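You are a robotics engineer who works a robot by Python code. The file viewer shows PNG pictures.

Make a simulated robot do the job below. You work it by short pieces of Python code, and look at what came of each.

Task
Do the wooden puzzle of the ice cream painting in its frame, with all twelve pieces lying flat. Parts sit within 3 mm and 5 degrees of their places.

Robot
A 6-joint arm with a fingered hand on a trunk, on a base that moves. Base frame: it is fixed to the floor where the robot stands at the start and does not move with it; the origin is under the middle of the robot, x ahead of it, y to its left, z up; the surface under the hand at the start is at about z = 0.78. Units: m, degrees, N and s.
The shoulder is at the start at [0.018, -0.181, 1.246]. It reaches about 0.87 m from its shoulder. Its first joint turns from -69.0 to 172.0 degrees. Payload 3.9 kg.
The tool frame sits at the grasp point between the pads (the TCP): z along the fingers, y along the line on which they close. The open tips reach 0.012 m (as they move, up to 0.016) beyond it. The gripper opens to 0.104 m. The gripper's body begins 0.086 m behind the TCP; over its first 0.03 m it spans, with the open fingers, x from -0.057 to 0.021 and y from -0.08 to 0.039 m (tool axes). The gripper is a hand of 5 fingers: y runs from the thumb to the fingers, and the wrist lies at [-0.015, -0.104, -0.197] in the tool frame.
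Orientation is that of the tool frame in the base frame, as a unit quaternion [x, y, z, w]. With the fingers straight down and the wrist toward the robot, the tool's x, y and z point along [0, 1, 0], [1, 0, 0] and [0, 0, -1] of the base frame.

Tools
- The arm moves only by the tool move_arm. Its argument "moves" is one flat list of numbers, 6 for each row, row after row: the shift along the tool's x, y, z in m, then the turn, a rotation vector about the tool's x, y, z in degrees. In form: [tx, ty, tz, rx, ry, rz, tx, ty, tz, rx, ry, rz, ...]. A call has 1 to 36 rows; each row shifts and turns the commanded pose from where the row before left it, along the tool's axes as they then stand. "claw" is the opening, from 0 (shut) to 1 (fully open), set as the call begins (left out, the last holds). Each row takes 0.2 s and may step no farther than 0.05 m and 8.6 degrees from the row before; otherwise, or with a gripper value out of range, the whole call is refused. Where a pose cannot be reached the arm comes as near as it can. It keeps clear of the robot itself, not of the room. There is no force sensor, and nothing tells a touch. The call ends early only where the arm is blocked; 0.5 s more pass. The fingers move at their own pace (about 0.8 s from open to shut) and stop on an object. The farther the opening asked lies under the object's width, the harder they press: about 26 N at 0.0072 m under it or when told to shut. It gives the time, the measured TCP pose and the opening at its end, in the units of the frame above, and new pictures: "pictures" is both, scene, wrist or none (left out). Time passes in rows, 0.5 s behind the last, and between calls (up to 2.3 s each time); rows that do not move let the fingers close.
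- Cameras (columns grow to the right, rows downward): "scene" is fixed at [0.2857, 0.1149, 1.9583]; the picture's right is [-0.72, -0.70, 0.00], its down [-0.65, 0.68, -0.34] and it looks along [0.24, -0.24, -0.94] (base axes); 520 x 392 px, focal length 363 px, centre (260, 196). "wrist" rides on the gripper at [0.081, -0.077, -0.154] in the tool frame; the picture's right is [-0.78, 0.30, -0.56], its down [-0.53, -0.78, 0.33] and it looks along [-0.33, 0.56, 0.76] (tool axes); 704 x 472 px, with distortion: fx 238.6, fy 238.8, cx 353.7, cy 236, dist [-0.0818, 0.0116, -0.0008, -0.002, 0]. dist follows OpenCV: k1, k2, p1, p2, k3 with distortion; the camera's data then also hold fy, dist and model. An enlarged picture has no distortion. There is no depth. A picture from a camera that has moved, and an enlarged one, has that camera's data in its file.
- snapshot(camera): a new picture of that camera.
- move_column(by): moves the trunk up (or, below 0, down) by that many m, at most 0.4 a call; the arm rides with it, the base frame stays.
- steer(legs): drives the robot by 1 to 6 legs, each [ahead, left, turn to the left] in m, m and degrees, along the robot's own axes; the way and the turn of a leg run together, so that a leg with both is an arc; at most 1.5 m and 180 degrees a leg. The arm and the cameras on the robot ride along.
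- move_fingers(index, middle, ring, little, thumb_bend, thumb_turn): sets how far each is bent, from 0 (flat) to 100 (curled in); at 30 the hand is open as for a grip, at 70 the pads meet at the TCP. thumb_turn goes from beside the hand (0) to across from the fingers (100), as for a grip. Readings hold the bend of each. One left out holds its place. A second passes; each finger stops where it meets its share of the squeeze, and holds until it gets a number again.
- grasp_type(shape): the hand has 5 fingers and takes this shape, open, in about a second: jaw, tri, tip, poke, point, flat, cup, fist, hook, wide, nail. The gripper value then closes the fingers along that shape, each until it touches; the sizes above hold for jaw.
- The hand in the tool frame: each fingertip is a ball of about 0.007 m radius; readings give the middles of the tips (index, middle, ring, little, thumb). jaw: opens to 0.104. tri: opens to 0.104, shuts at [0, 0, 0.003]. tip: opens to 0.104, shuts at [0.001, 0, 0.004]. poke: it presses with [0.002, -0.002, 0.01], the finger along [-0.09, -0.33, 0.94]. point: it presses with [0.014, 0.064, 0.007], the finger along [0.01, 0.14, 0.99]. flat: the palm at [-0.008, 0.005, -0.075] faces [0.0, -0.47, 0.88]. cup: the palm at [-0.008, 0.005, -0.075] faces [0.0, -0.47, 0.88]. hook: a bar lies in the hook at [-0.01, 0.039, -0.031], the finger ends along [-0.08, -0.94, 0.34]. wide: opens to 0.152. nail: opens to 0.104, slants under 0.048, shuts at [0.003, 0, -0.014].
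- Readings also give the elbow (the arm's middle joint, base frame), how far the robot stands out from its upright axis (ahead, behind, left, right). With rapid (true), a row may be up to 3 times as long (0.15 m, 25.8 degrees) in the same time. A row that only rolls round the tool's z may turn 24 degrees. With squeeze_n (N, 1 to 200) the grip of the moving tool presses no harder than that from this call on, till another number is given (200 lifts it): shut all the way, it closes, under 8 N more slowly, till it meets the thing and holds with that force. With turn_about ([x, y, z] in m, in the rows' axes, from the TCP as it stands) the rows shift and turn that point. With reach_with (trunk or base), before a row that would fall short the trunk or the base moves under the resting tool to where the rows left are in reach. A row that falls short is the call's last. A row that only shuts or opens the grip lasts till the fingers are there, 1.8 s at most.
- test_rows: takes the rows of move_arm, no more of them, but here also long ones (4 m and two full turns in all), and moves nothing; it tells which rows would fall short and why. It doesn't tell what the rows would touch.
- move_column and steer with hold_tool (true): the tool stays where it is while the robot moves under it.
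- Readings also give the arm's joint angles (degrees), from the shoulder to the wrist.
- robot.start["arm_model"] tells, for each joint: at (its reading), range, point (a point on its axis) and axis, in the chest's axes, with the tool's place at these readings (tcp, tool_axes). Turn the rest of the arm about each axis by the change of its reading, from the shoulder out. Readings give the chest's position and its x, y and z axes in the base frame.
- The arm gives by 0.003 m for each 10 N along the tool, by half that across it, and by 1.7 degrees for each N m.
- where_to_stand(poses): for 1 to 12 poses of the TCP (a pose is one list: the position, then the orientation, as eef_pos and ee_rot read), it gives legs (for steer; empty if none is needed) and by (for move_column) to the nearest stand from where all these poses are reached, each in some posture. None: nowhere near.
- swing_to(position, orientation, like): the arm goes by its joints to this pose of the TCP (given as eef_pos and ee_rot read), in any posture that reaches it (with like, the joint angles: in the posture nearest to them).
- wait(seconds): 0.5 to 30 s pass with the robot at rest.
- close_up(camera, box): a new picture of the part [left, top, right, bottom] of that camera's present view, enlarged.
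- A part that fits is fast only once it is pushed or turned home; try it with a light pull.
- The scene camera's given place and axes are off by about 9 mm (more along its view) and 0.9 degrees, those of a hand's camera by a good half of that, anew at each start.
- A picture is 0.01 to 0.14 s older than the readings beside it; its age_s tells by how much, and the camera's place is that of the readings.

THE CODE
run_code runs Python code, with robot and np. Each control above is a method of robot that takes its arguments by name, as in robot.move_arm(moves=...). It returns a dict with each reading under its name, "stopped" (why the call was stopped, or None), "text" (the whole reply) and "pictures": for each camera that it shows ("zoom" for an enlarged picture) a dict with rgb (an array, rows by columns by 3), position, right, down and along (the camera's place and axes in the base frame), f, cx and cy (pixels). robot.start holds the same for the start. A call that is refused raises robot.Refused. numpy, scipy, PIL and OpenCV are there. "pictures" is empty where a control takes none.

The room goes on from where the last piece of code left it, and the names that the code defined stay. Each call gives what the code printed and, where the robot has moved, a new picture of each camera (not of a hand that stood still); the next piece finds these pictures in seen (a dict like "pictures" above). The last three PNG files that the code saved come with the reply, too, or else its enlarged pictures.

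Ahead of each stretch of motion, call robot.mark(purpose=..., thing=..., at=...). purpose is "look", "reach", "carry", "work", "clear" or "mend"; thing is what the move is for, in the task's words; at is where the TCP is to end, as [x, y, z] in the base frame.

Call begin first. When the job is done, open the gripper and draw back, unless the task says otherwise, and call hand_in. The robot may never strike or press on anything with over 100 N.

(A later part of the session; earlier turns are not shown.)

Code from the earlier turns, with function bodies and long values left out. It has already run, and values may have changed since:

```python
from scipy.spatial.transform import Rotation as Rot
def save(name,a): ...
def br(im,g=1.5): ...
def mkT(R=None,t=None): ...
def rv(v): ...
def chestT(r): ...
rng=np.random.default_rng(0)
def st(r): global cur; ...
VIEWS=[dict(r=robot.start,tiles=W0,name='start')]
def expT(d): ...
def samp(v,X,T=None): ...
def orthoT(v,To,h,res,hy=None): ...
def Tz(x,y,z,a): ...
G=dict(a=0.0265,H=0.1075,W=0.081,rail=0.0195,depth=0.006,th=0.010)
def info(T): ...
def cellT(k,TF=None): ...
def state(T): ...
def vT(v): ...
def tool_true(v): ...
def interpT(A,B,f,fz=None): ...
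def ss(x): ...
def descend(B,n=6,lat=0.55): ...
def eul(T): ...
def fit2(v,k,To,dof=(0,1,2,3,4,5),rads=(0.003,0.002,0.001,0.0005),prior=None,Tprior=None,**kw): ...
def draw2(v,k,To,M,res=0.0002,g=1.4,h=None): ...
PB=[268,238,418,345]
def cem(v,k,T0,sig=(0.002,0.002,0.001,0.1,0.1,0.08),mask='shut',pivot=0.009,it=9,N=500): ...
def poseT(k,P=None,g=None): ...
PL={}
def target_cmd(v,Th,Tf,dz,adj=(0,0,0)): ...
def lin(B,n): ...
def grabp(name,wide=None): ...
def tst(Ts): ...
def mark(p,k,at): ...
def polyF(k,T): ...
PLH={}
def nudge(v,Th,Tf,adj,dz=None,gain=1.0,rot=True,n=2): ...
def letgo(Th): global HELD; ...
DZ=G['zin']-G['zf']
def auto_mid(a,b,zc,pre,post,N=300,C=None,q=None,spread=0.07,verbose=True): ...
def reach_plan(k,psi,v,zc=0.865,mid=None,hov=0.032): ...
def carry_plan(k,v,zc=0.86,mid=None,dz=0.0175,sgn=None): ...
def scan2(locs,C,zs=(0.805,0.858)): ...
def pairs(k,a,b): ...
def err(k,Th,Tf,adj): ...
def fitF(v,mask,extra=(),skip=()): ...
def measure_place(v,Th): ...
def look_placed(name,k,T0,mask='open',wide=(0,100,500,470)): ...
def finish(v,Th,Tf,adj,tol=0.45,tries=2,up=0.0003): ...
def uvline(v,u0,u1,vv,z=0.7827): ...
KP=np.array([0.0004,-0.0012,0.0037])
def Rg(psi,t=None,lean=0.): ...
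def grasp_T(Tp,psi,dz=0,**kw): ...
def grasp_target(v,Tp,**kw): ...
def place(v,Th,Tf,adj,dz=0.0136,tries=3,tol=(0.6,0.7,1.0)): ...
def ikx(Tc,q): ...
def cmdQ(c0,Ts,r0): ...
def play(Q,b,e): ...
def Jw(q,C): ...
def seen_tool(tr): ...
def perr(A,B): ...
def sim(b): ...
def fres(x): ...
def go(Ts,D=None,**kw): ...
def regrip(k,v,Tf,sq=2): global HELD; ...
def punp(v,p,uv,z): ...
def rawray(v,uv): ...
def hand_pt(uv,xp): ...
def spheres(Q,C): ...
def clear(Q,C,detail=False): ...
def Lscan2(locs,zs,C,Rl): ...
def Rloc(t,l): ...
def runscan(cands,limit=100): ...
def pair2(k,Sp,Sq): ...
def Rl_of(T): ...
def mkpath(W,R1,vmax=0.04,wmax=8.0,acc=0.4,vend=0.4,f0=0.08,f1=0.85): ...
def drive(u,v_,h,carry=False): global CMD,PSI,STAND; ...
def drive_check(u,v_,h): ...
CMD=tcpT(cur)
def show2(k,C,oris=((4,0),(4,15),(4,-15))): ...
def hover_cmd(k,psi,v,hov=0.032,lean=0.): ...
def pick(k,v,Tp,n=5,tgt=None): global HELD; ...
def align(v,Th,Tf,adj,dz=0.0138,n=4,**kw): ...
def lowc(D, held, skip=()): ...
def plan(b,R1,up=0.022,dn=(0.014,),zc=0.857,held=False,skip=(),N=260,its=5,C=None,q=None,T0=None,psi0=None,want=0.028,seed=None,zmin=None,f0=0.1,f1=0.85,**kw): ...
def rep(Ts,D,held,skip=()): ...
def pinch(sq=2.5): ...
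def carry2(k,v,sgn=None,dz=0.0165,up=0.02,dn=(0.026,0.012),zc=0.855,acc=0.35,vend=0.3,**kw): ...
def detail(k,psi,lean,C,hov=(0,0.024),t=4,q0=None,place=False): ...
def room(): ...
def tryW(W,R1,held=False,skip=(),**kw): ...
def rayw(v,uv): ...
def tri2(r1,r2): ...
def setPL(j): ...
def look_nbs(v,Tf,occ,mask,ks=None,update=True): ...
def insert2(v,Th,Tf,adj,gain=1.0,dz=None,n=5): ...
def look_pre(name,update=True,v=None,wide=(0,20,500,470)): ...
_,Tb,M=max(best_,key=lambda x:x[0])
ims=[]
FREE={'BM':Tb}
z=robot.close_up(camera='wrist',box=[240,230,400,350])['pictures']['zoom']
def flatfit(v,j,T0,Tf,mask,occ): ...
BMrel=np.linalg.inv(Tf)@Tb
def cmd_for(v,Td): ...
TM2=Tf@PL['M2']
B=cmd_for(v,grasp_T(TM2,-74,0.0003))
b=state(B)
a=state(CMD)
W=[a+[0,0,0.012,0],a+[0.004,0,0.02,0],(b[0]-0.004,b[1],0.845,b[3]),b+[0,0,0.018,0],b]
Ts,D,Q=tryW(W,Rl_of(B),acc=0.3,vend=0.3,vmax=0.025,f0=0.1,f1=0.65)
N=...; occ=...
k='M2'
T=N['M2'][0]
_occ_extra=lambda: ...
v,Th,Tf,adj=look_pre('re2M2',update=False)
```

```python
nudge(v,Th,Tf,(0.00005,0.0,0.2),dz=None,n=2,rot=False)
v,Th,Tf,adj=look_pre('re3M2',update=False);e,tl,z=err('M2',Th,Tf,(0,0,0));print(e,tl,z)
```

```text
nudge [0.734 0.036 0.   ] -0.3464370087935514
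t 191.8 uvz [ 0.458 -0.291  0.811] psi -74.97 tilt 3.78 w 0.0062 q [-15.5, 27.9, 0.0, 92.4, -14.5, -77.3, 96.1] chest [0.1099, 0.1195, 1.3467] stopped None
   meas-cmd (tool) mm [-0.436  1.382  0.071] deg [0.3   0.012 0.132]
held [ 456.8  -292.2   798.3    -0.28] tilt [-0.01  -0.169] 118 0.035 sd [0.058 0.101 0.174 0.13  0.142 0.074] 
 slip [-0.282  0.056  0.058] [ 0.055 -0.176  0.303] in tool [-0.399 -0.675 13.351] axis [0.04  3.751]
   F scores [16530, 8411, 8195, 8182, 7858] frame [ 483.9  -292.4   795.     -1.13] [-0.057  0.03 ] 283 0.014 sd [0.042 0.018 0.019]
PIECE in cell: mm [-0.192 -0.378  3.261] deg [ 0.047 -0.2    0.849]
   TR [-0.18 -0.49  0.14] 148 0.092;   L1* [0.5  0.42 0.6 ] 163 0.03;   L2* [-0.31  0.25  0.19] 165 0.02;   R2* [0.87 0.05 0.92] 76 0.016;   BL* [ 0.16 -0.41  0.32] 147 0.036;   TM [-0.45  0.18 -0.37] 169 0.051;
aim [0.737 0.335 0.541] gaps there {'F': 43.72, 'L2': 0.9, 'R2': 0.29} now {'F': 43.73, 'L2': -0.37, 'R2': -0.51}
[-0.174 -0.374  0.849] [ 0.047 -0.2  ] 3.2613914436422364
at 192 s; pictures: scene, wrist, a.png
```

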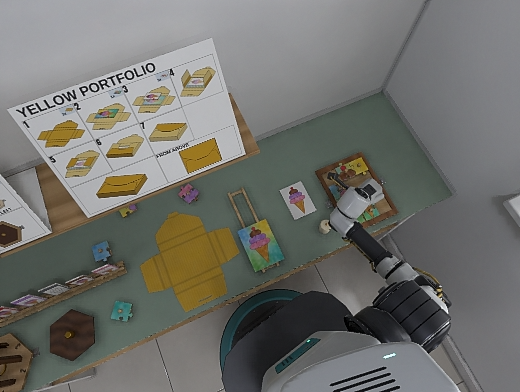

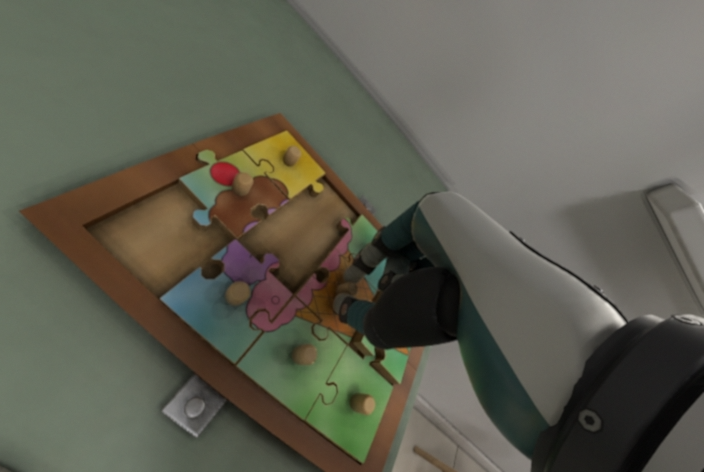

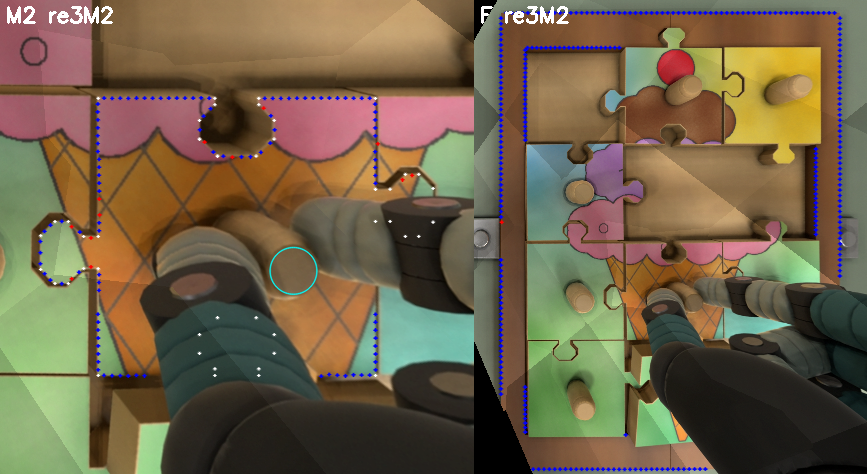

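```python
v=letgo(Th)
Tf,Mf,rf,sdf=fitF(v,'open',[('BM',poseT('F')@BMrel)]);occ=[('BM',Tf@BMrel)]
EST={'TR':(-0.18,-0.49,0.14),'L1':(0.5,0.42,0.6),'L2':(-0.31,0.25,0.19),'R2':(0.87,0.05,0.92),'BL':(0.16,-0.41,0.32),'TM':(-0.45,0.18,-0.37)}
for j,e in EST.items():PLH[j]=[(np.array(e),100)];setPL(j)
N=look_nbs(v,Tf,occ+[(j,Tf@PL[j]) for j in PL],'open',update=True);room()
T,M,r_,sd=fit2(v,'BM',Tf@BMrel,mask='open',occ=[(j,Tf@PL[j]) for j in PL],prior=np.array([0.001,0.001,0.001,0.02,0.02,0.02]),rads=(0.001,0.0006));E=np.linalg.inv(cellT('BM',Tf))@T;print(E[:3,3]*1000,eul(E),len(r_),np.median(np.abs(r_)),sd)
save('a.png',draw2(v,'BM',T,M,0.00019))
C=chestT(cur)
for lean in (-10,-5,0,5,10):detail('BM',-74,lean,C,hov=(0,0.02),q0=np.array(cur['joint angles']),place=True)
```

```text
t 193.2 uvz [ 0.459 -0.291  0.811] psi -74.97 tilt 3.78 w 0.0186 q [-15.5, 27.8, 0.0, 92.3, -14.5, -77.2, 96.1] chest [0.1101, 0.1191, 1.3467] stopped None
   F scores [15918, 8551, 8062, 8015, 7792] free fit [-0.076 -0.378  3.282] [-0.06  -0.173  0.871] 0.052 | flat fit [-0.079 -0.364] 0.82 0.053 107
   F scores [17354, 8870, 8842, 8338, 8111]    TR* [-0.11 -0.47  0.1 ] 148 0.087;   L1* [0.58 0.42 0.6 ] 163 0.034;   L2* [-0.23  0.25  0.21] 152 0.028;   R2* [0.88 0.05 0.94] 77 0.031;   BL* [ 0.21 -0.42  0.29] 139 0.025;   TM* [-0.41  0.22 -0.37] 168 0.036;   M2* [-0.08 -0.37  0.82] 101 0.051;
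TL [ 0.3   0.27 -0.18] {'F': 0.84, 'L1': 0.49, 'TM': 0.63}
M1 [ 0.1   0.24 -0.29] {'F': 43.95, 'TM': 0.54, 'L1': 0.42, 'M2': 0.56}
R1 [ 0.43 -0.    0.02] {'F': 1.21, 'TR': 0.36, 'R2': 0.24}
BM [-0.03 -0.35 -0.11] {'F': 1.14, 'M2': 0.63, 'BL': 0.78}
BR [ 0.4  -0.36  0.03] {'F': 0.85, 'R2': 0.67}
[-2.108 -2.815  8.897] [  2.868 -10.37    0.057] 1 9.0 None
BM -74 -10 ok m30 s0.090 {} | ok m27 s0.083 {} [-21.  30.   0. 100. -13. -88.  91.]
BM -74 -5 ok m34 s0.088 {} | ok m31 s0.080 {} [-25.  32.   0. 102. -12. -84.  97.]
BM -74 0 ok m39 s0.087 {} | ok m36 s0.079 {} [-29.  33.   0. 104. -12. -79. 102.]
BM -74 5 ok m36 s0.088 {} | ok m34 s0.078 {} [-32.  35.   0. 105. -12. -74. 109.]
BM -74 10 ok m32 s0.089 {} | ok m30 s0.078 {} [-36.  37.   0. 106. -14. -68. 115.]
at 193 s; pictures: scene, wrist, a.png
```

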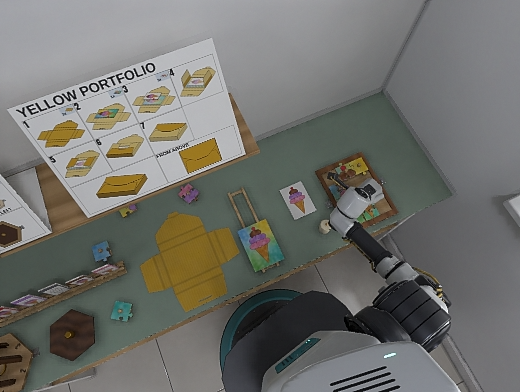

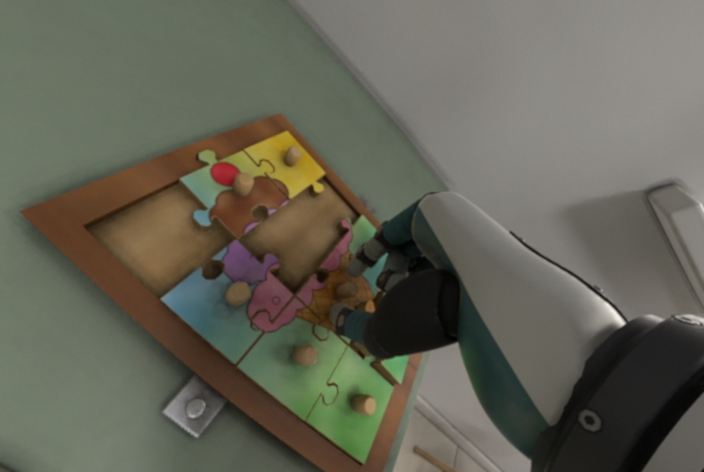

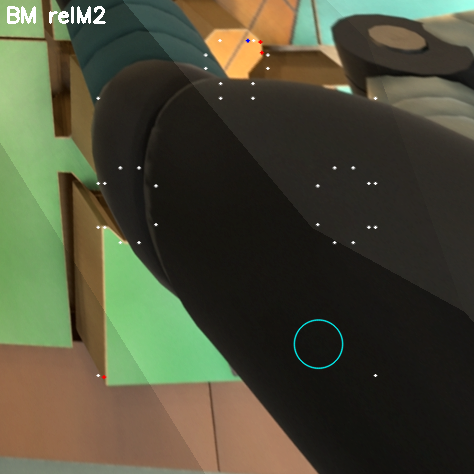

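```python
def grasp_tilted(Tb,psi,dz=0,lean=0):
    Tfl=Tz(*Tb[:3,3],eul(Tb)[2]);return Tb@np.linalg.inv(Tfl)@grasp_T(Tfl,psi,dz,lean=lean)
Tb=Tf@BMrel@mkT(t=[-0.001,-0.001,0])
B=cmd_for(v,grasp_tilted(Tb,-75,0.019,lean=-8));b=state(B);a=state(CMD);print(a,b,np.degrees(Rot.from_matrix(Rl_of(B)).as_rotvec()))
W=[a+[0,0,0.018,0],a+[-0.002,0,0.036,0],((a[0]+b[0])/2,b[1],0.847,b[3]),b+[0,0,0.01,0],b]
Ts,D,Q=tryW(W,Rl_of(B),acc=0.35,vend=0.4,vmax=0.03,f0=0.2,f1=0.9);print(D.round(4))
if tst(Ts):
    mark('mend','BM',B[:3,3]-[0,0,0.019]);go(Ts,D,claw=0.225)
    v=grabp('reBM',(0,20,500,470));Tf,Mf,rf,sdf=fitF(v,'open',[('BM',poseT('F')@BMrel)])
    T1=cem(v,'BM',Tf@BMrel,sig=(0.002,0.002,0.0015,0.04,0.04,0.04),pivot=0.0,mask='open')
    Tb,M,r_,sd=fit2(v,'BM',T1,mask='open',prior=np.array([0.004,0.004,0.004,0.2,0.2,0.2]),rads=(0.001,0.0007,0.0005));E=np.linalg.inv(cellT('BM',Tf))@Tb
    print(E[:3,3]*1000,eul(E),len(r_),np.median(np.abs(r_)).round(3),sd)
    N=look_nbs(v,Tf,[('BM',Tb)]+[(j,Tf@PL[j]) for j in PL],'open',update=True)
    save('a.png',draw2(v,'BM',Tb,M,0.00019));save('b.png',v['tiles'][0]['rgb'])
```

```text
[  0.458  -0.29    0.811 -74.841] [  0.395  -0.295   0.835 -75.298] [-4.373  2.748 -0.105]
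n 7 ik True margin 33.1 sig 0.071 maxstep 5.2 {'table': 0.052} qend [-32.  36.   0. 106. -11. -77. 108.]
    {'L2': 0.014, 'M2': -0.014, 'R2': 0.015, 'BL': 0.019, 'frame': 0.001}
[[  0.458  -0.29    0.82  -74.841]
 [  0.454  -0.29    0.84  -74.885]
 [  0.435  -0.293   0.847 -75.137]
 [  0.417  -0.295   0.846 -75.255]
 [  0.404  -0.295   0.844 -75.29 ]
 [  0.397  -0.295   0.839 -75.297]
 [  0.396  -0.295   0.835 -75.298]]
every row is in reach
t 195.0 uvz [ 0.395 -0.296  0.835] psi -75.18 tilt 5.08 w 0.0193 q [-32.6, 35.8, 0.0, 106.9, -11.4, -77.8, 108.1] chest [0.1073, 0.1185, 1.3466] stopped None
   meas-cmd (tool) mm [-0.692  0.613 -0.338] deg [ 0.046 -0.096 -0.116]
   F scores [23538, 11726, 11682, 10017, 9501] [-1.82  -3.545  8.32 ] [ 4.747 -7.683 -0.024] 137 0.038 [0.069 0.119 0.189 0.116 0.124 0.068]
   TR* [-0.16 -0.39  0.03] 145 0.089;   L1* [0.54 0.43 0.56] 163 0.029;   L2* [-0.29  0.24  0.19] 161 0.038;   R2* [ 0.93 -0.01  0.88] 162 0.03;   BL* [ 0.14 -0.4   0.24] 118 0.024;   TM* [-0.44  0.16 -0.32] 168 0.05;   M2* [-0.05 -0.41  0.83] 151 0.052;
at 195 s; pictures: scene, wrist, a.png, b.png
```

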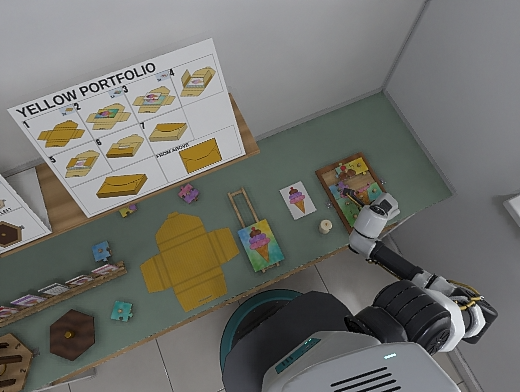

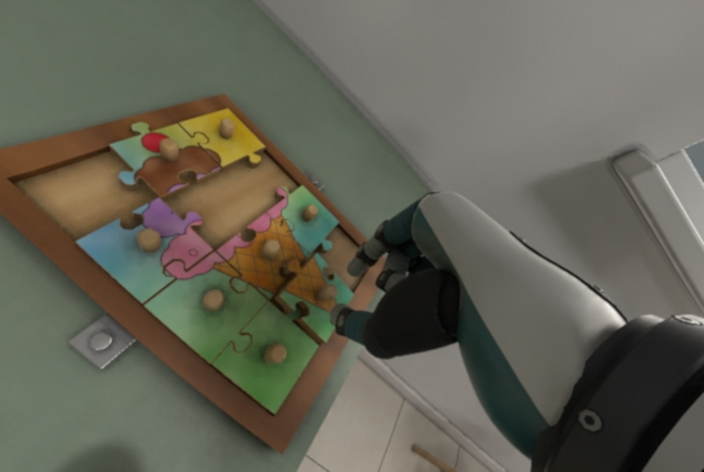

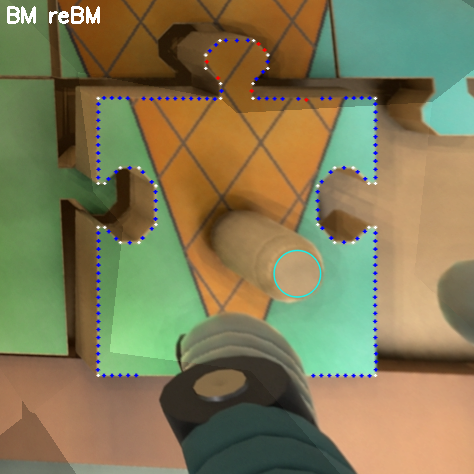

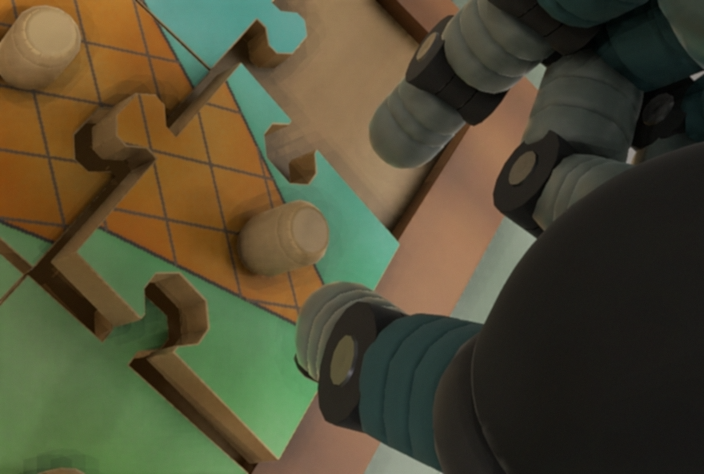

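```python
B=cmd_for(v,grasp_tilted(Tb,-75,0.0002,lean=-6));go(descend(B,4,0.55))
v=grabp('at2BM');T1=cem(v,'BM',Tb,sig=(0.0015,0.0015,0.001,0.01,0.01,0.01),pivot=0.0,mask='open',it=6)
T,M,r_,sd=fit2(v,'BM',T1,mask='open',prior=np.array([0.004,0.004,0.004,0.02,0.02,0.02]),Tprior=Tb,rads=(0.001,0.0007,0.0005))
X=np.linalg.inv(tool_true(v))@T;e=(X@[0,0,0.0095,1])[:3]*1000;print('knob in tool',e,len(r_),np.median(np.abs(r_)),np.degrees(X[:2,2]));d=e-KP*1000
if abs(d[0])<0.8 and abs(d[2])<1.2 and abs(d[1])<2.5 and len(r_)>70:
    pinch(2.5);HELD=dict(k='BM',Tc=np.linalg.inv(vT(v))@T,at=e)
    v,Th,Tf,adj=look_pre('grip2BM');HELD['T']=np.linalg.inv(tool_true(v))@Th;print(err('BM',Th,Tf,adj))
save('b.png',v['tiles'][0]['rgb'])
```

```text
t 196.1 uvz [ 0.4   -0.296  0.816] psi -75.34 tilt 3.09 w 0.0193 q [-30.3, 34.7, 0.0, 103.0, -9.2, -74.7, 106.4] chest [0.1074, 0.1186, 1.3466] stopped None
   meas-cmd (tool) mm [-1.656  1.562 -0.696] deg [ 0.189 -0.155  0.116]
knob in tool [ 0.824 -1.509  3.984] 121 0.03720601661684475 [-5.976  4.144]
t 197.2 uvz [ 0.4   -0.297  0.816] psi -75.34 tilt 2.99 w 0.0067 q [-30.4, 34.7, 0.0, 103.0, -9.2, -74.7, 106.5] chest [0.1073, 0.1183, 1.3466] stopped None
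[65.0, 95.0, 97.0, 98.0, 68.0, 100.0] [  1.2  11.4   3.6  -0.2 -12.1   3.3]
held [ 401.2  -294.9   804.1     0.61] tilt [ 4.969 -7.09 ] 121 0.039 sd [0.075 0.109 0.165 0.115 0.115 0.07 ] 
 slip [ 0.817 -1.476  0.539] [0.364 0.779 1.661] in tool [ 2.147 -0.517 12.951] axis [-5.311  4.688]
   F scores [23486, 10794, 10346, 9074, 7952] frame [ 483.3  -291.2   795.3    -1.11] [ 0.006 -0.03 ] 368 0.028 sd [0.033 0.016 0.021]
PIECE in cell: mm [-1.307 -5.295  8.884] deg [ 4.964 -7.06   1.717]
   TR [-0.17 -0.42  0.04] 146 0.073;   L1 [0.54 0.44 0.57] 163 0.034;   L2* [-0.29  0.26  0.19] 162 0.035;   R2* [0.93 0.   0.87] 163 0.031;   BL* [ 0.22 -0.45  0.4 ] 147 0.048;   TM [-0.44  0.17 -0.36] 167 0.038;   M2* [-0.03 -0.39  0.82] 155 0.045;
aim [-0.02  -0.36  -0.134] gaps there {'F': 1.14, 'M2': 0.63, 'BL': 0.79} now {'F': 0.11, 'M2': -1.79, 'BL': -2.9}
(array([-0.655, -4.46 ,  1.851]), array([ 4.964, -7.06 ]), np.float64(8.883686323083007))
at 197 s; pictures: scene, wrist, a.png, b.png
```

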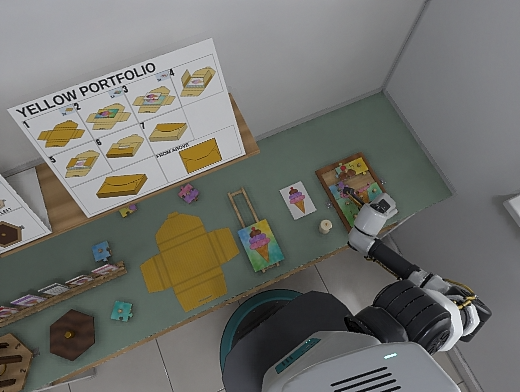

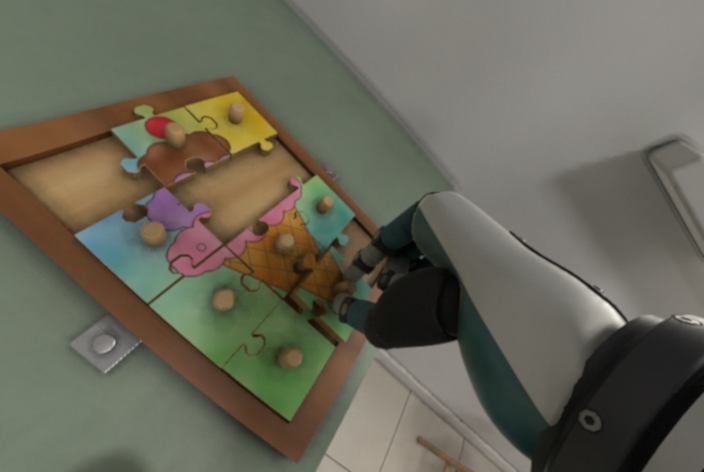

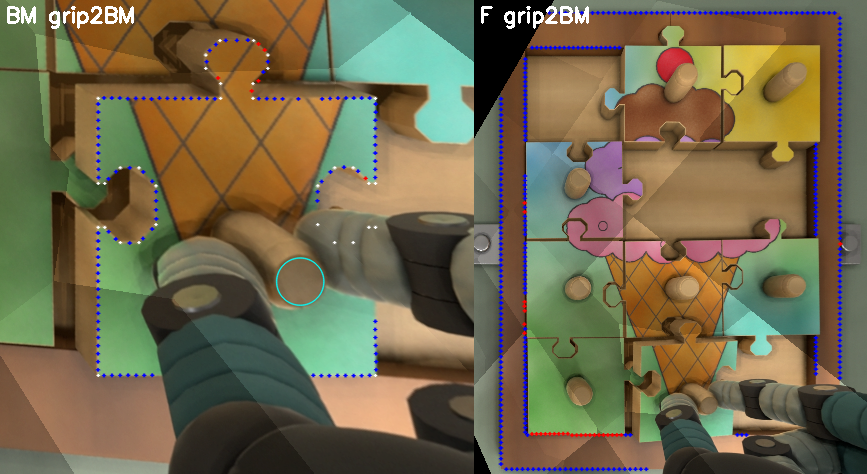

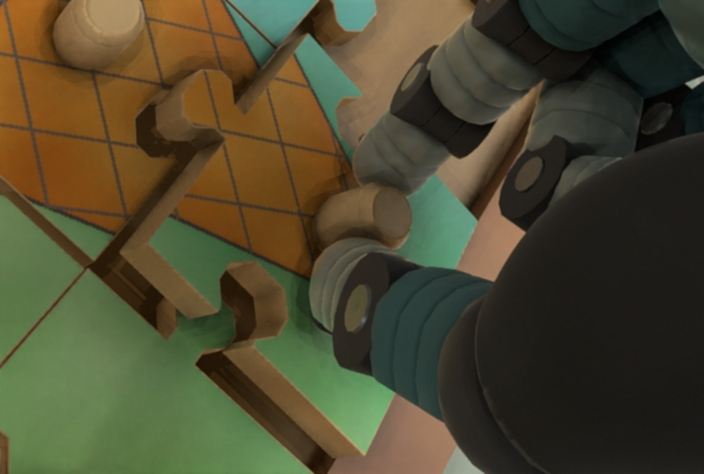

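```python
B1=target_cmd(v,Th,Tf,0.0178,adj);B2=target_cmd(v,Th,Tf,0.0133,adj)
Ts=[interpT(CMD,B1,ss((s-0.15)/0.85),ss(s*1.35)) for s in (0.25,0.5,0.75,1.0)]+[interpT(B1,B2,f) for f in (0.35,0.8,1.0)]
print(np.array([state(T) for T in Ts]).round(4));mark('carry','BM',B2[:3,3]-[0,0,0.01]);go(Ts)
v,Th,Tf,adj=look_pre('pre3BM');print(err('BM',Th,Tf,adj))
```

```text
[[  0.402  -0.294   0.818 -75.311]
 [  0.403  -0.292   0.823 -75.921]
 [  0.404  -0.29    0.825 -76.634]
 [  0.405  -0.288   0.825 -76.957]
 [  0.405  -0.288   0.823 -76.957]
 [  0.405  -0.288   0.821 -76.957]
 [  0.405  -0.288   0.82  -76.957]]
t 199.0 uvz [ 0.403 -0.29   0.82 ] psi -76.84 tilt 6.86 w 0.0068 q [-22.4, 28.7, 0.0, 99.8, -14.5, -85.0, 97.2] chest [0.1077, 0.1185, 1.3466] stopped None
   meas-cmd (tool) mm [-1.564  1.598  0.393] deg [ 0.11   0.116 -0.131]
held [ 404.   -290.4   807.5    -0.87] tilt [-0.764 -0.779] 119 0.042 sd [0.081 0.11  0.172 0.12  0.118 0.072] 
 slip [ 0.161 -0.161 -0.037] [-0.856 -0.728  0.128] in tool [ 2.267 -0.325 12.992] axis [-5.811  3.683]
   F scores [21819, 10495, 10296, 10226, 9042] frame [ 484.2  -291.1   795.     -1.01] [-0.062  0.029] 270 0.02 sd [0.034 0.024 0.021]
PIECE in cell: mm [ 0.497 -0.694 12.461] deg [-0.702 -0.808  0.145]
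   TR [-0.18 -0.49  0.04] 148 0.055;   L1 [0.52 0.44 0.59] 163 0.041;   L2* [-0.27  0.25  0.25] 165 0.048;   R2* [0.94 0.02 0.88] 162 0.033;   BL* [ 0.25 -0.52  0.49] 150 0.042;   TM [-0.45  0.19 -0.37] 169 0.037;   M2* [-0.02 -0.36  0.79] 156 0.05;
aim [ 0.02  -0.37  -0.112] gaps there {'F': 1.19, 'M2': 0.63, 'BL': 0.77} now {'F': 1.78, 'M2': 0.14, 'BL': 0.73}
(array([ 0.551, -0.388,  0.257]), array([-0.702, -0.808]), np.float64(12.46084328189001))
at 199 s; pictures: scene, wrist, a.png
```

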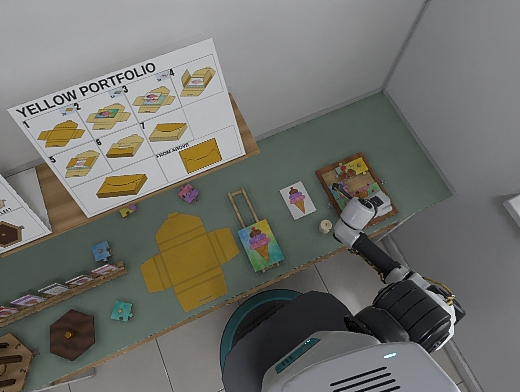

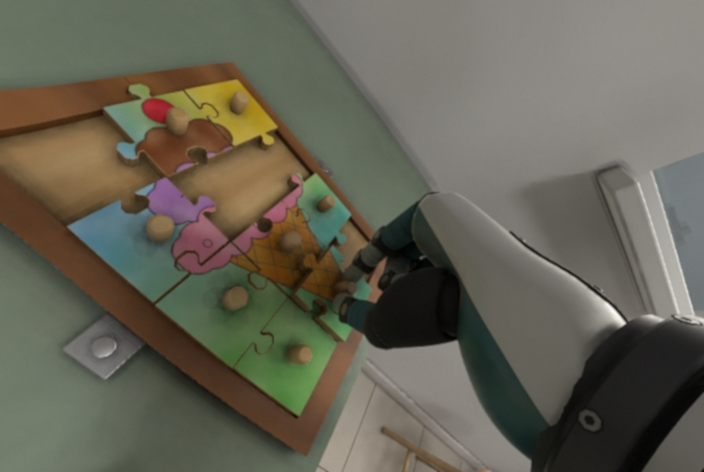

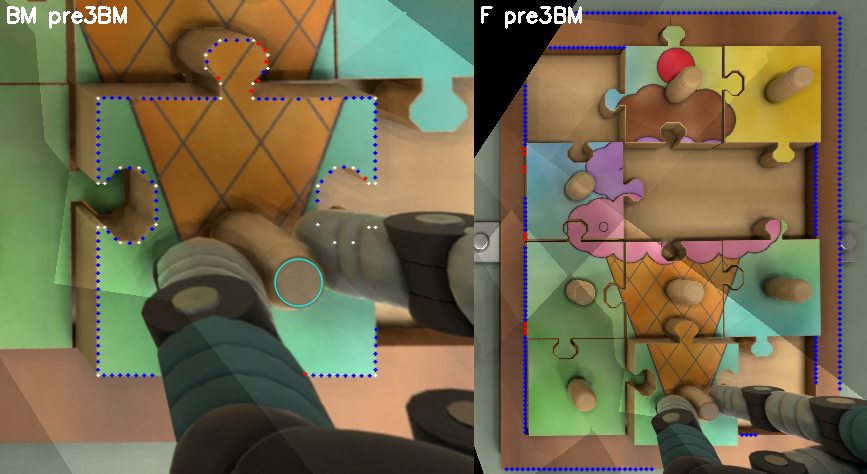

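```python
def engage(v,Th,Tf,adj,gain=1.0,z1=0.0099,rot=True):
    k=HELD['k'];e,tl,z=err(k,Th,Tf,adj);R=cellT(k,Tf)[:3,:3];d=-R@np.array([e[0],e[1],0])/1000*gain;dz=z1-z/1000;dy=-e[2] if rot and abs(e[2])>0.35 else 0;Ts=[]
    free=max(0.0005,z/1000-0.0124)
    for f,h in ((0.8,-free),(1,(dz-free)/2),(1,dz)):
        T=CMD.copy();T[:3,3]+=d*f+[0,0,h];T[:3,:3]=rv([0,0,np.radians(dy*min(1,f*1.25))])@T[:3,:3];Ts.append(T)
    return go(Ts)
engage(v,Th,Tf,adj,gain=1.1)
v,Th,Tf,adj=look_pre('engBM');print(err('BM',Th,Tf,adj))
```

```text
t 199.8 uvz [ 0.402 -0.29   0.818] psi -76.84 tilt 6.86 w 0.0069 q [-22.4, 28.4, 0.0, 99.6, -14.8, -84.7, 97.1] chest [0.1075, 0.1186, 1.3466] stopped None
   meas-cmd (tool) mm [-2.511  1.692 -0.079] deg [ 0.11   0.116 -0.131]
held [ 403.5  -289.7   805.5    -0.33] tilt [ 2.25  -1.823] 117 0.047 sd [0.086 0.12  0.168 0.11  0.105 0.073] 
 slip [0.175 0.278 0.319] [ 2.944 -0.986  0.442] in tool [ 2.47  -0.531 12.637] axis [-7.433  6.296]
   F scores [21332, 9901, 9597, 9585, 9352] frame [ 484.   -291.4   794.3    -0.93] [0.002 0.009] 280 0.024 sd [0.034 0.023 0.021]
PIECE in cell: mm [ 0.193  0.477 11.194] deg [ 2.248 -1.831  0.606]
   TR [-0.18 -0.5   0.05] 149 0.058;   L1 [0.51 0.45 0.59] 163 0.041;   L2* [-0.28  0.25  0.24] 165 0.042;   R2* [0.93 0.02 0.87] 163 0.038;   BL* [ 0.27 -0.21  0.41] 149 0.069;   TM [-0.46  0.2  -0.39] 170 0.037;   M2* [-0.02 -0.36  0.79] 156 0.051;
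aim [ 0.054 -0.337 -0.121] gaps there {'F': 1.22, 'M2': 0.6, 'BL': 0.74} now {'F': 1.4, 'M2': -0.75, 'BL': -0.18}
(array([0.306, 1.023, 0.727]), array([ 2.248, -1.831]), np.float64(11.193773780823314))
at 200 s; pictures: scene, wrist, a.png
```

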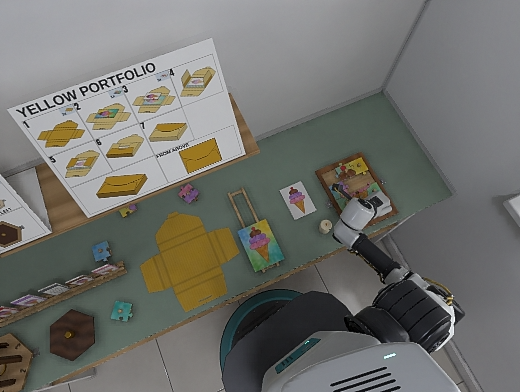

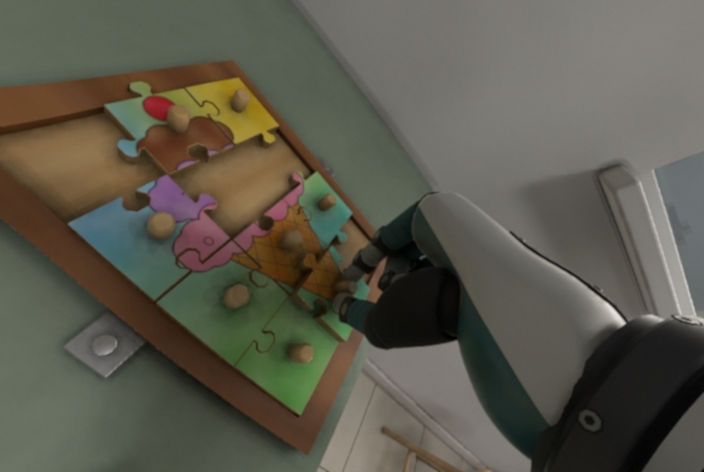

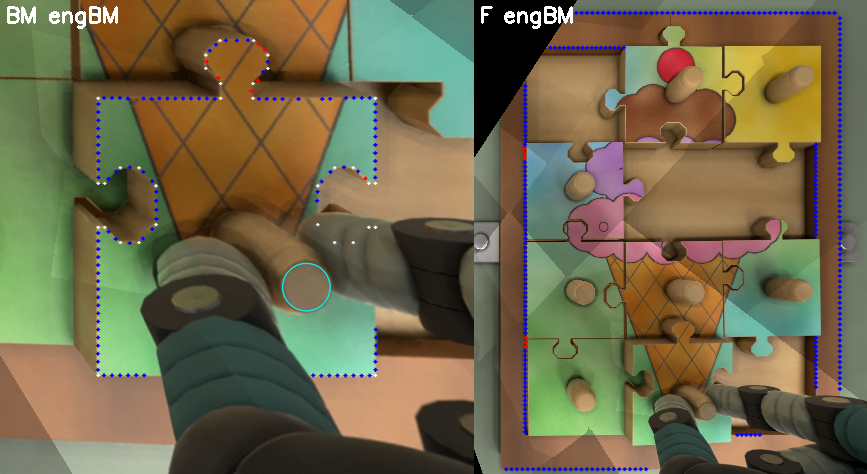

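```python
for x in VIEWS:
    if 'Tf' in x and x['name'].endswith(('BM','TM','M2')):
        k=x['name'][-2:];Ci_=np.linalg.inv(cellT(k,x['Tf']));Tt=Ci_@tool_true(x);E=Ci_@x['Th']
        print(x['name'].ljust(9),'tool',(Tt@np.r_[KP,1])[:3]*1000,'piece',E[:3,3]*1000,eul(E),'bottom',(E@[0,0,-G['th'],1])[:3]*1000)
z=robot.close_up(camera='wrist',box=[275,250,365,340])['pictures']['zoom'];save('b.png',br(z['rgb'],1.6))
vp=[x for x in VIEWS if x['name']=='pre3BM'][-1]
save('c.png',br(vp['tiles'][0]['rgb'],1.6));print(PB)
import matplotlib;matplotlib.use('Agg');import matplotlib.pyplot as plt
fig,ax=plt.subplots(figsize=(9,9))
for j in ('BL','M2','L2'):P=polyF(j,PL[j]);ax.plot(-P[:,1]*1000,P[:,0]*1000,'k-',lw=0.7)
for x,c in((vp,'g'),(v,'r')):P=polyF('BM',np.linalg.inv(x['Tf'])@x['Th']@mkT(t=[0,0,-G['th']]));ax.plot(-P[:,1]*1000,P[:,0]*1000,c,lw=0.7)
ax.set_xlim(-35,15);ax.set_ylim(-90,-38);ax.set_aspect(1);fig.savefig('a.png',dpi=90)
```

```text
preM2     tool [ 1.616 -0.286 28.373] piece [ 1.323  0.719 18.406] [-0.71  -0.049  0.453] bottom [1.331 0.61  9.606]
pre2M2    tool [ 0.592 -1.519 23.39 ] piece [ 0.547  0.059 13.182] [ 2.296  0.534 -2.519] bottom [0.48  0.414 4.39 ]
pre75M2   tool [-0.301 -0.839 23.337] piece [-0.799  0.491 13.062] [-0.244  0.953 -0.785] bottom [-0.946  0.455  4.263]
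pre76M2   tool [ 0.366 -1.38  23.141] piece [-0.039 -0.015 12.833] [ 0.125  0.355 -0.115] bottom [-0.094  0.004  4.033]
inM2      tool [ 1.164 -0.715 13.524] piece [0.82  0.639 3.469] [-0.029  0.022 -0.283] bottom [ 0.817  0.634 -5.331]
in2M2     tool [ 0.83  -1.578 14.174] piece [ 0.416 -0.215  4.044] [-0.356  0.412 -0.06 ] bottom [ 0.353 -0.269 -4.756]
preTM     tool [ 0.523 -0.093 25.376] piece [ 0.143  0.27  16.632] [-2.403  0.928  0.451] bottom [ 0.003 -0.101  7.841]
pre85TM   tool [-0.146 -0.838 22.451] piece [-0.412 -0.159 13.684] [-0.293  0.146 -0.1  ] bottom [-0.435 -0.204  4.884]
inTM      tool [ 0.065 -0.641 12.038] piece [-0.05   0.028  3.449] [-0.266 -0.148 -0.114] bottom [-0.028 -0.013 -5.351]
preBM     tool [-0.256  1.642 26.6  ] piece [ 0.307  0.336 18.062] [-0.454 -0.155 -0.495] bottom [0.33  0.266 9.262]
pre93BM   tool [-1.533  0.643 21.705] piece [-0.956 -0.654 13.176] [-0.426 -0.151  0.084] bottom [-0.932 -0.72   4.376]
pre94BM   tool [-1.473  0.576 21.933] piece [-0.91  -0.736 13.381] [-0.425 -0.142  0.065] bottom [-0.888 -0.801  4.581]
inBM      tool [ 2.15   2.216 17.729] piece [ 0.968 -0.421 10.741] [ 6.905 -9.483  2.595] bottom [2.358 0.701 2.125]
upBM      tool [ 0.194  0.785 26.712] piece [-2.204 -0.802 20.375] [17.02  -7.574  4.61 ] bottom [-1.306  1.855 12.034]
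re1M2     tool [ 1.92   1.288 13.206] piece [1.898 0.056 3.446] [ 0.17  -0.351  0.828] bottom [ 1.951  0.083 -5.354]
re2M2     tool [-0.559  1.343 13.034] piece [-0.684 -0.036  3.378] [-0.037 -0.027  0.546] bottom [-0.68  -0.042 -5.422]
re3M2     tool [ 0.215  0.943 12.861] piece [-0.192 -0.378  3.261] [ 0.047 -0.2    0.849] bottom [-0.162 -0.371 -5.539]
grip2BM   tool [-3.667 -4.988 18.018] piece [-1.307 -5.295  8.884] [ 4.964 -7.06   1.717] bottom [-0.253 -4.502  0.183]
pre3BM    tool [-0.886  0.627 21.785] piece [ 0.497 -0.694 12.461] [-0.702 -0.808  0.145] bottom [ 0.621 -0.802  3.662]
engBM     tool [-1.367  1.513 20.199] piece [ 0.193  0.477 11.194] [ 2.248 -1.831  0.606] bottom [0.47  0.826 2.405]
[268, 238, 418, 345]
Traceback (most recent call last):
  File "code141", line 8, in <module>
    import matplotlib;matplotlib.use('Agg');import matplotlib.pyplot as plt
    ^^^^^^^^^^^^^^^^^
ModuleNotFoundError: No module named 'matplotlib'
at 200 s; pictures: b.png, c.png
```

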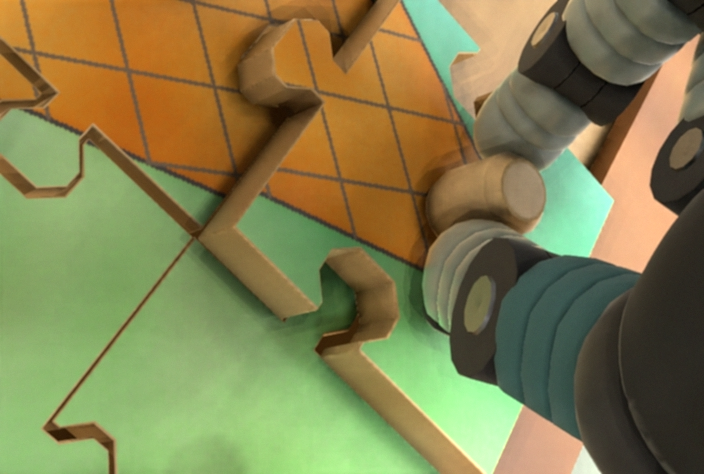

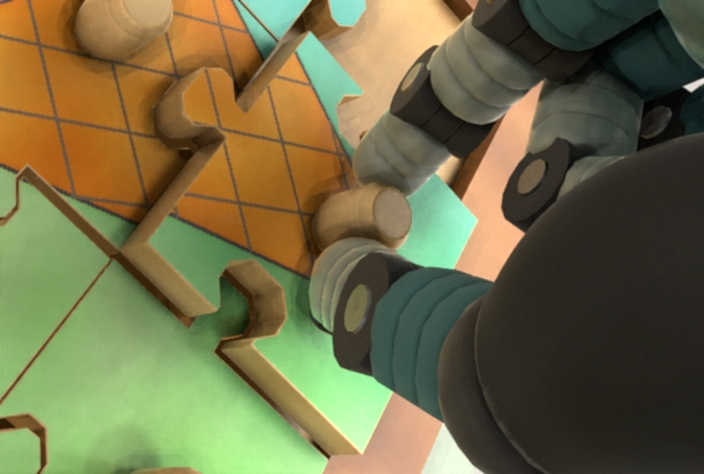

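```python
def shift(d,n=3,Tf_=None,w=None):
    R=(Tf if Tf_ is None else Tf_)[:3,:3];B=CMD.copy();B[:3,3]+=R@np.array(d)/1000
    return go(lin(B,n))
def bot(k,Th,Tf):
    E=np.linalg.inv(cellT(k,Tf))@Th;print('>> bottom',((E@[0,0,-G['th'],1])[:3]*1000).round(2),'eul',eul(E).round(2),'tool',((np.linalg.inv(cellT(k,Tf))@tool_true(v)@np.r_[KP,1])[:3]*1000).round(2))
mark('work','BM',CMD[:3,3]-[0,0,0.008])
shift((-0.1,-1.4,0));v,Th,Tf,adj=look_pre('eng2BM');bot('BM',Th,Tf)
z=robot.close_up(camera='wrist',box=[275,250,365,340])['pictures']['zoom'];save('b.png',br(z['rgb'],1.6))
```

```text
t 200.5 uvz [ 0.403 -0.291  0.817] psi -76.84 tilt 6.79 w 0.0069 q [-22.4, 28.6, 0.0, 99.4, -14.6, -84.5, 97.2] chest [0.1076, 0.1185, 1.3466] stopped None
   meas-cmd (tool) mm [-0.95   1.242  0.75 ] deg [ 0.224  0.108 -0.137]
held [ 404.8  -290.3   804.2    -0.64] tilt [ 0.131 -1.009] 118 0.045 sd [0.082 0.112 0.171 0.118 0.113 0.072] 
 slip [-0.138 -0.278 -0.198] [-2.209  0.793 -0.304] in tool [ 2.3   -0.318 12.884] axis [-6.157  4.356]
   F scores [20503, 10167, 9661, 7012, 4800] frame [ 485.1  -290.5   793.7    -0.98] [0.061 0.01 ] 278 0.026 sd [0.034 0.024 0.021]
PIECE in cell: mm [ 0.396 -1.094 10.55 ] deg [ 0.07  -1.018  0.341]
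   TR [-0.18 -0.48  0.03] 148 0.053;   L1 [0.53 0.46 0.59] 163 0.044;   L2* [-0.26  0.28  0.24] 165 0.044;   R2* [ 0.98 -0.02  0.86] 162 0.03;   BL* [ 0.27 -0.14  0.54] 149 0.038;   TM [-0.45  0.22 -0.37] 169 0.047;   M2* [ 0.6  -0.36  1.15] 155 0.055;
aim [ 0.129 -0.315 -0.195] gaps there {'F': 1.26, 'M2': 0.65, 'BL': 0.75} now {'F': 1.62, 'M2': 0.48, 'BL': 0.44}
>> bottom [ 0.55 -1.08  1.75] eul [ 0.07 -1.02  0.34] tool [-1.03  0.21 19.77]
at 201 s; pictures: scene, wrist, a.png, b.png
```

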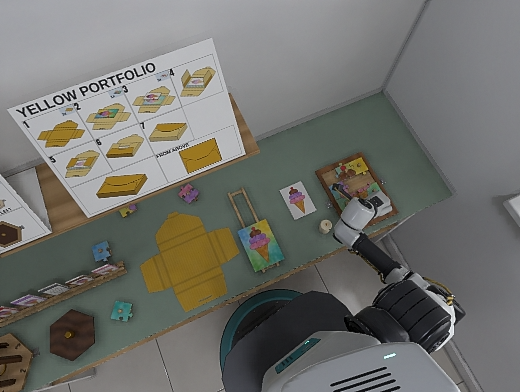

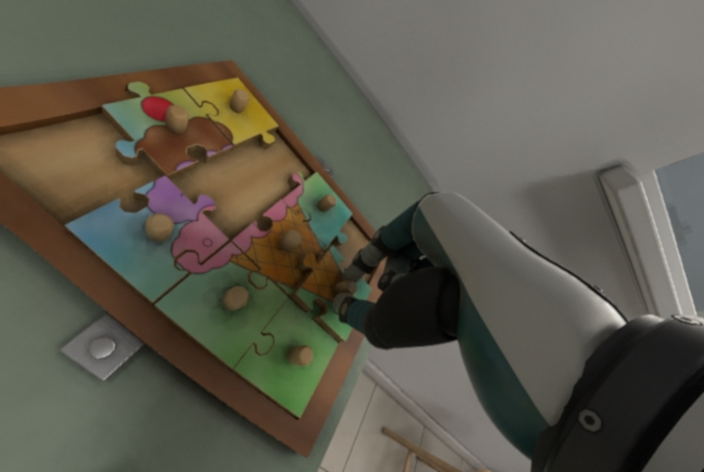

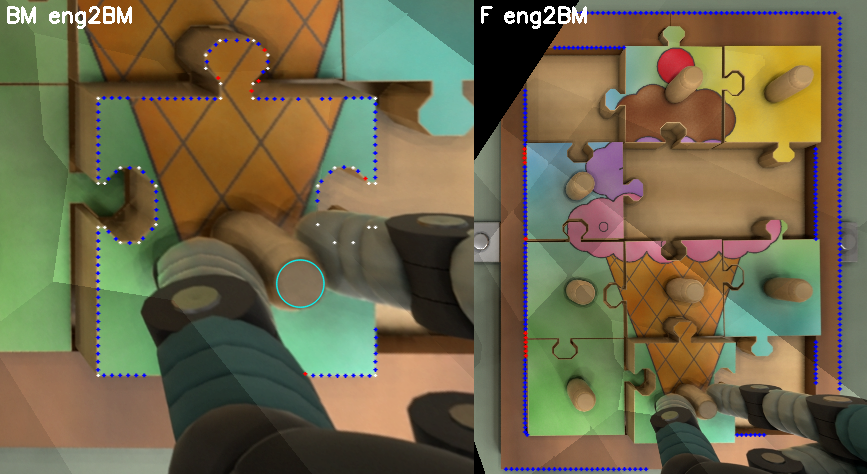

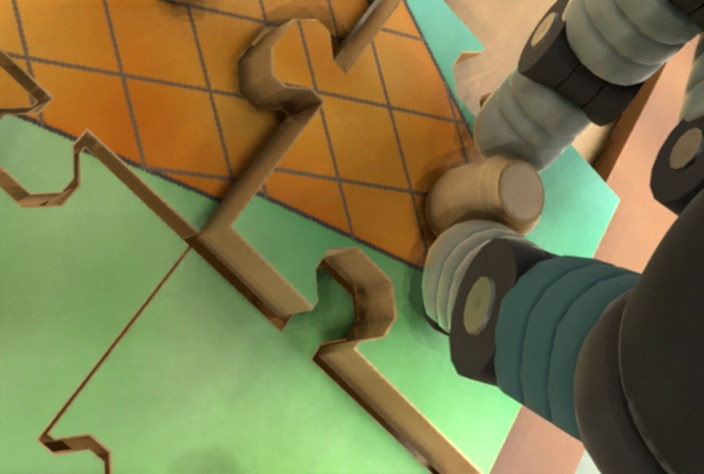

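```python
print(G)
cam=np.linalg.inv(Tf)@vT(v);print('cam in frame',cam[:3,3]*1000)
def prof(v,Tf,p0,p1,n,h=0.003,z=None,N=40):
    t=np.arange(-h,h,0.00005);s=np.linspace(0,1,N)[:,None,None];P=np.array(p0)*(1-s)+np.array(p1)*s+t[None,:,None]*np.array(n)
    X=np.concatenate([P,np.full(P.shape[:2]+(1,),DZ if z is None else z)],-1)@Tf[:3,:3].T+Tf[:3,3];o=samp(v,X);o=o[0] if isinstance(o,tuple) else o;return t*1000,np.asarray(o,float).mean(0)
t,c=prof(v,Tf,(0,0.066),(0,0.076),(1,0))
for j in ('L1','L2'):
    P=polyF(j,PL[j]);m=(P[:,1]>0.066)&(P[:,1]<0.076)&(np.abs(P[:,0])<0.003);print(j,P[m,0].mean()*1000)
for ti,ci in zip(t[30:90:2],c[30:90:2]):print('%.2f'%ti,ci.round(0))
im=orthoT(v,Tf@mkT(t=[0,0.055,DZ]),0.028,0.00006);save('a.png',br(im,1.5))
```

```text
{'a': 0.026339466755404606, 'H': 0.10823241770741715, 'W': 0.08134087714362784, 'rail': 0.0193, 'depth': 0.0055, 'th': 0.0088, 'railH': np.float64(0.019490099440181225), 'railW': np.float64(0.013530744092440622), 'zp': 0.7915131165230557, 'zf': 0.794117471595699, 'p': 0.05378, 'Ho': 0.12780515264726064, 'Wo': 0.09487943155381344, 'rim': -9.130407042726094e-05, 'zin': 0.7974374928499458}
cam in frame [-11.39   97.029 157.573]
code143:8: RuntimeWarning: Mean of empty slice.
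  P=polyF(j,PL[j]);m=(P[:,1]>0.066)&(P[:,1]<0.076)&(np.abs(P[:,0])<0.003);print(j,P[m,0].mean()*1000)
numpy/_core/_methods.py:144: RuntimeWarning: invalid value encountered in scalar divide
  ret = ret.dtype.type(ret / rcount)
L1 nan
L2 nan
-1.50 [76. 98. 80.]
-1.40 [76. 97. 79.]
-1.30 [76. 97. 80.]
-1.20 [77. 97. 79.]
-1.10 [79. 96. 78.]
-1.00 [84. 92. 73.]
-0.90 [85. 82. 62.]
-0.80 [76. 66. 47.]
-0.70 [57. 46. 30.]
-0.60 [34. 24. 12.]
-0.50 [21. 11.  2.]
-0.40 [19. 10.  2.]
-0.30 [19. 10.  2.]
-0.20 [20. 10.  1.]
-0.10 [28. 17.  5.]
0.00 [53. 38. 21.]
0.10 [76. 58. 36.]
0.20 [84. 64. 39.]
0.30 [82. 61. 37.]
0.40 [78. 58. 35.]
0.50 [74. 56. 33.]
0.60 [70. 52. 30.]
0.70 [72. 55. 32.]
0.80 [79. 65. 42.]
0.90 [81. 75. 54.]
1.00 [80. 85. 66.]
1.10 [76. 91. 73.]
1.20 [72. 92. 76.]
1.30 [71. 92. 76.]
1.40 [71. 92. 76.]
at 201 s; pictures: a.png
```

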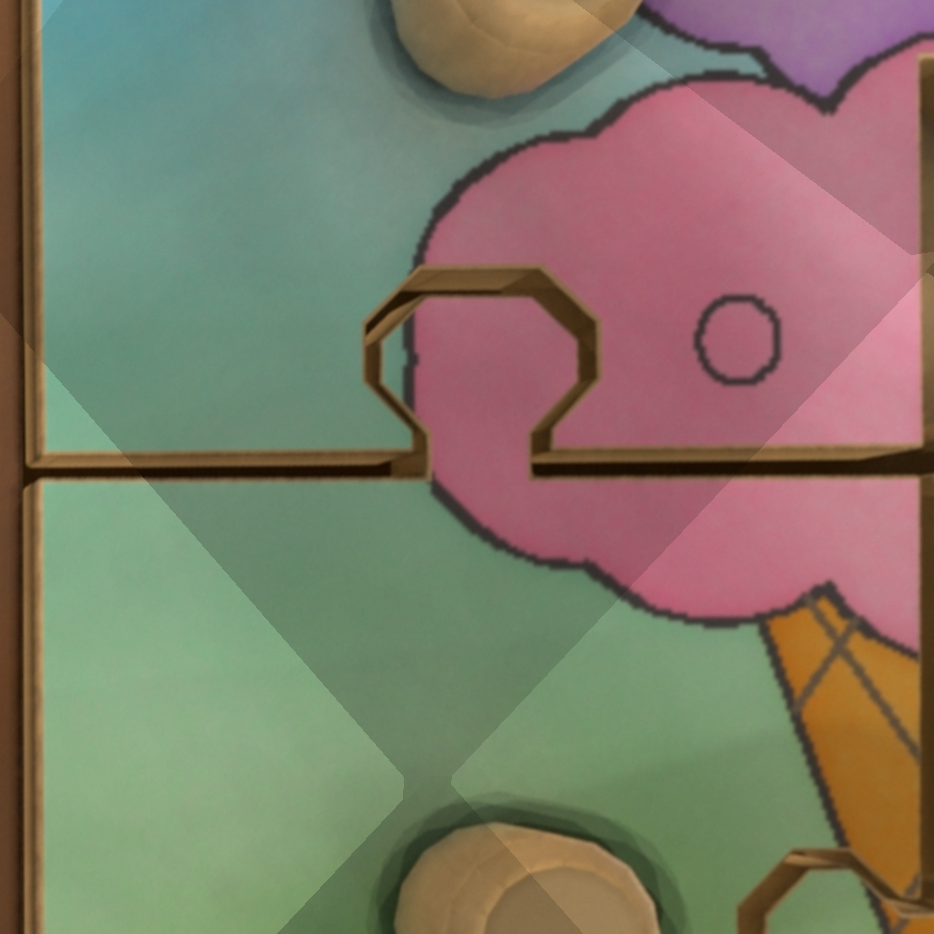

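```python
def segs(pts,Tf_=None,**kw):
    # pts: list of (dX,dY,dZ mm, dyaw deg, rows), cumulative from the present command, in frame axes
    R=(Tf if Tf_ is None else Tf_)[:3,:3];Ts=[];A=CMD
    for dx,dy,dz,da,n in pts:
        B=CMD.copy();B[:3,3]+=R@np.array([dx,dy,dz])/1000;B[:3,:3]=rv([0,0,np.radians(da)])@B[:3,:3]
        Ts+=[interpT(A,B,ss(s)) for s in np.linspace(0,1,n+1)[1:]];A=B
    return go(Ts,**kw)
segs([(-0.4,0.55,-7.4,0,4),(-1.05,1.4,-7.3,-0.3,2)])
v,Th,Tf,adj=look_pre('in2BM');bot('BM',Th,Tf)
```

```text
t 202.1 uvz [ 0.402 -0.29   0.81 ] psi -77.30 tilt 6.72 w 0.0069 q [-21.9, 27.6, 0.0, 98.0, -15.5, -83.7, 97.5] chest [0.1077, 0.1185, 1.3466] stopped None
   meas-cmd (tool) mm [-1.525  2.071  0.369] deg [0.333 0.106 0.016]
held [ 402.3  -290.5   796.8    -1.44] tilt [-0.298 -0.473] 120 0.036 sd [0.081 0.111 0.173 0.12  0.118 0.073] 
 slip [-0.101 -0.074 -0.085] [-0.366  0.598 -0.283] in tool [ 2.194 -0.278 12.984] axis [-5.492  4.15 ]
   F scores [20704, 10386, 9273, 8089, 7375] frame [ 483.9 -292.   793.8   -1. ] [-0.078 -0.003] 249 0.03 sd [0.035 0.026 0.02 ]
PIECE in cell: mm [-0.966  0.078  3.038] deg [-0.219 -0.47  -0.444]
   TR [-0.18 -0.5   0.06] 149 0.057;   L1 [0.5  0.43 0.6 ] 163 0.045;   L2* [-0.3   0.23  0.24] 166 0.048;   R2* [ 0.99 -0.02  0.86] 162 0.032;   BL* [ 0.06 -0.14 -0.03] 155 0.041;   TM [-0.47  0.19 -0.36] 171 0.042;   M2* [ 0.16 -0.17  0.78] 165 0.071;
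aim [ 0.093 -0.269 -0.24 ] gaps there {'F': 1.21, 'M2': 0.73, 'BL': 0.82} now {'F': 0.13, 'M2': -0.01, 'BL': 0.05}
>> bottom [-0.89  0.04 -5.76] eul [-0.22 -0.47 -0.44] tool [-2.29  1.46 12.34]
at 202 s; pictures: scene, wrist, a.png
```

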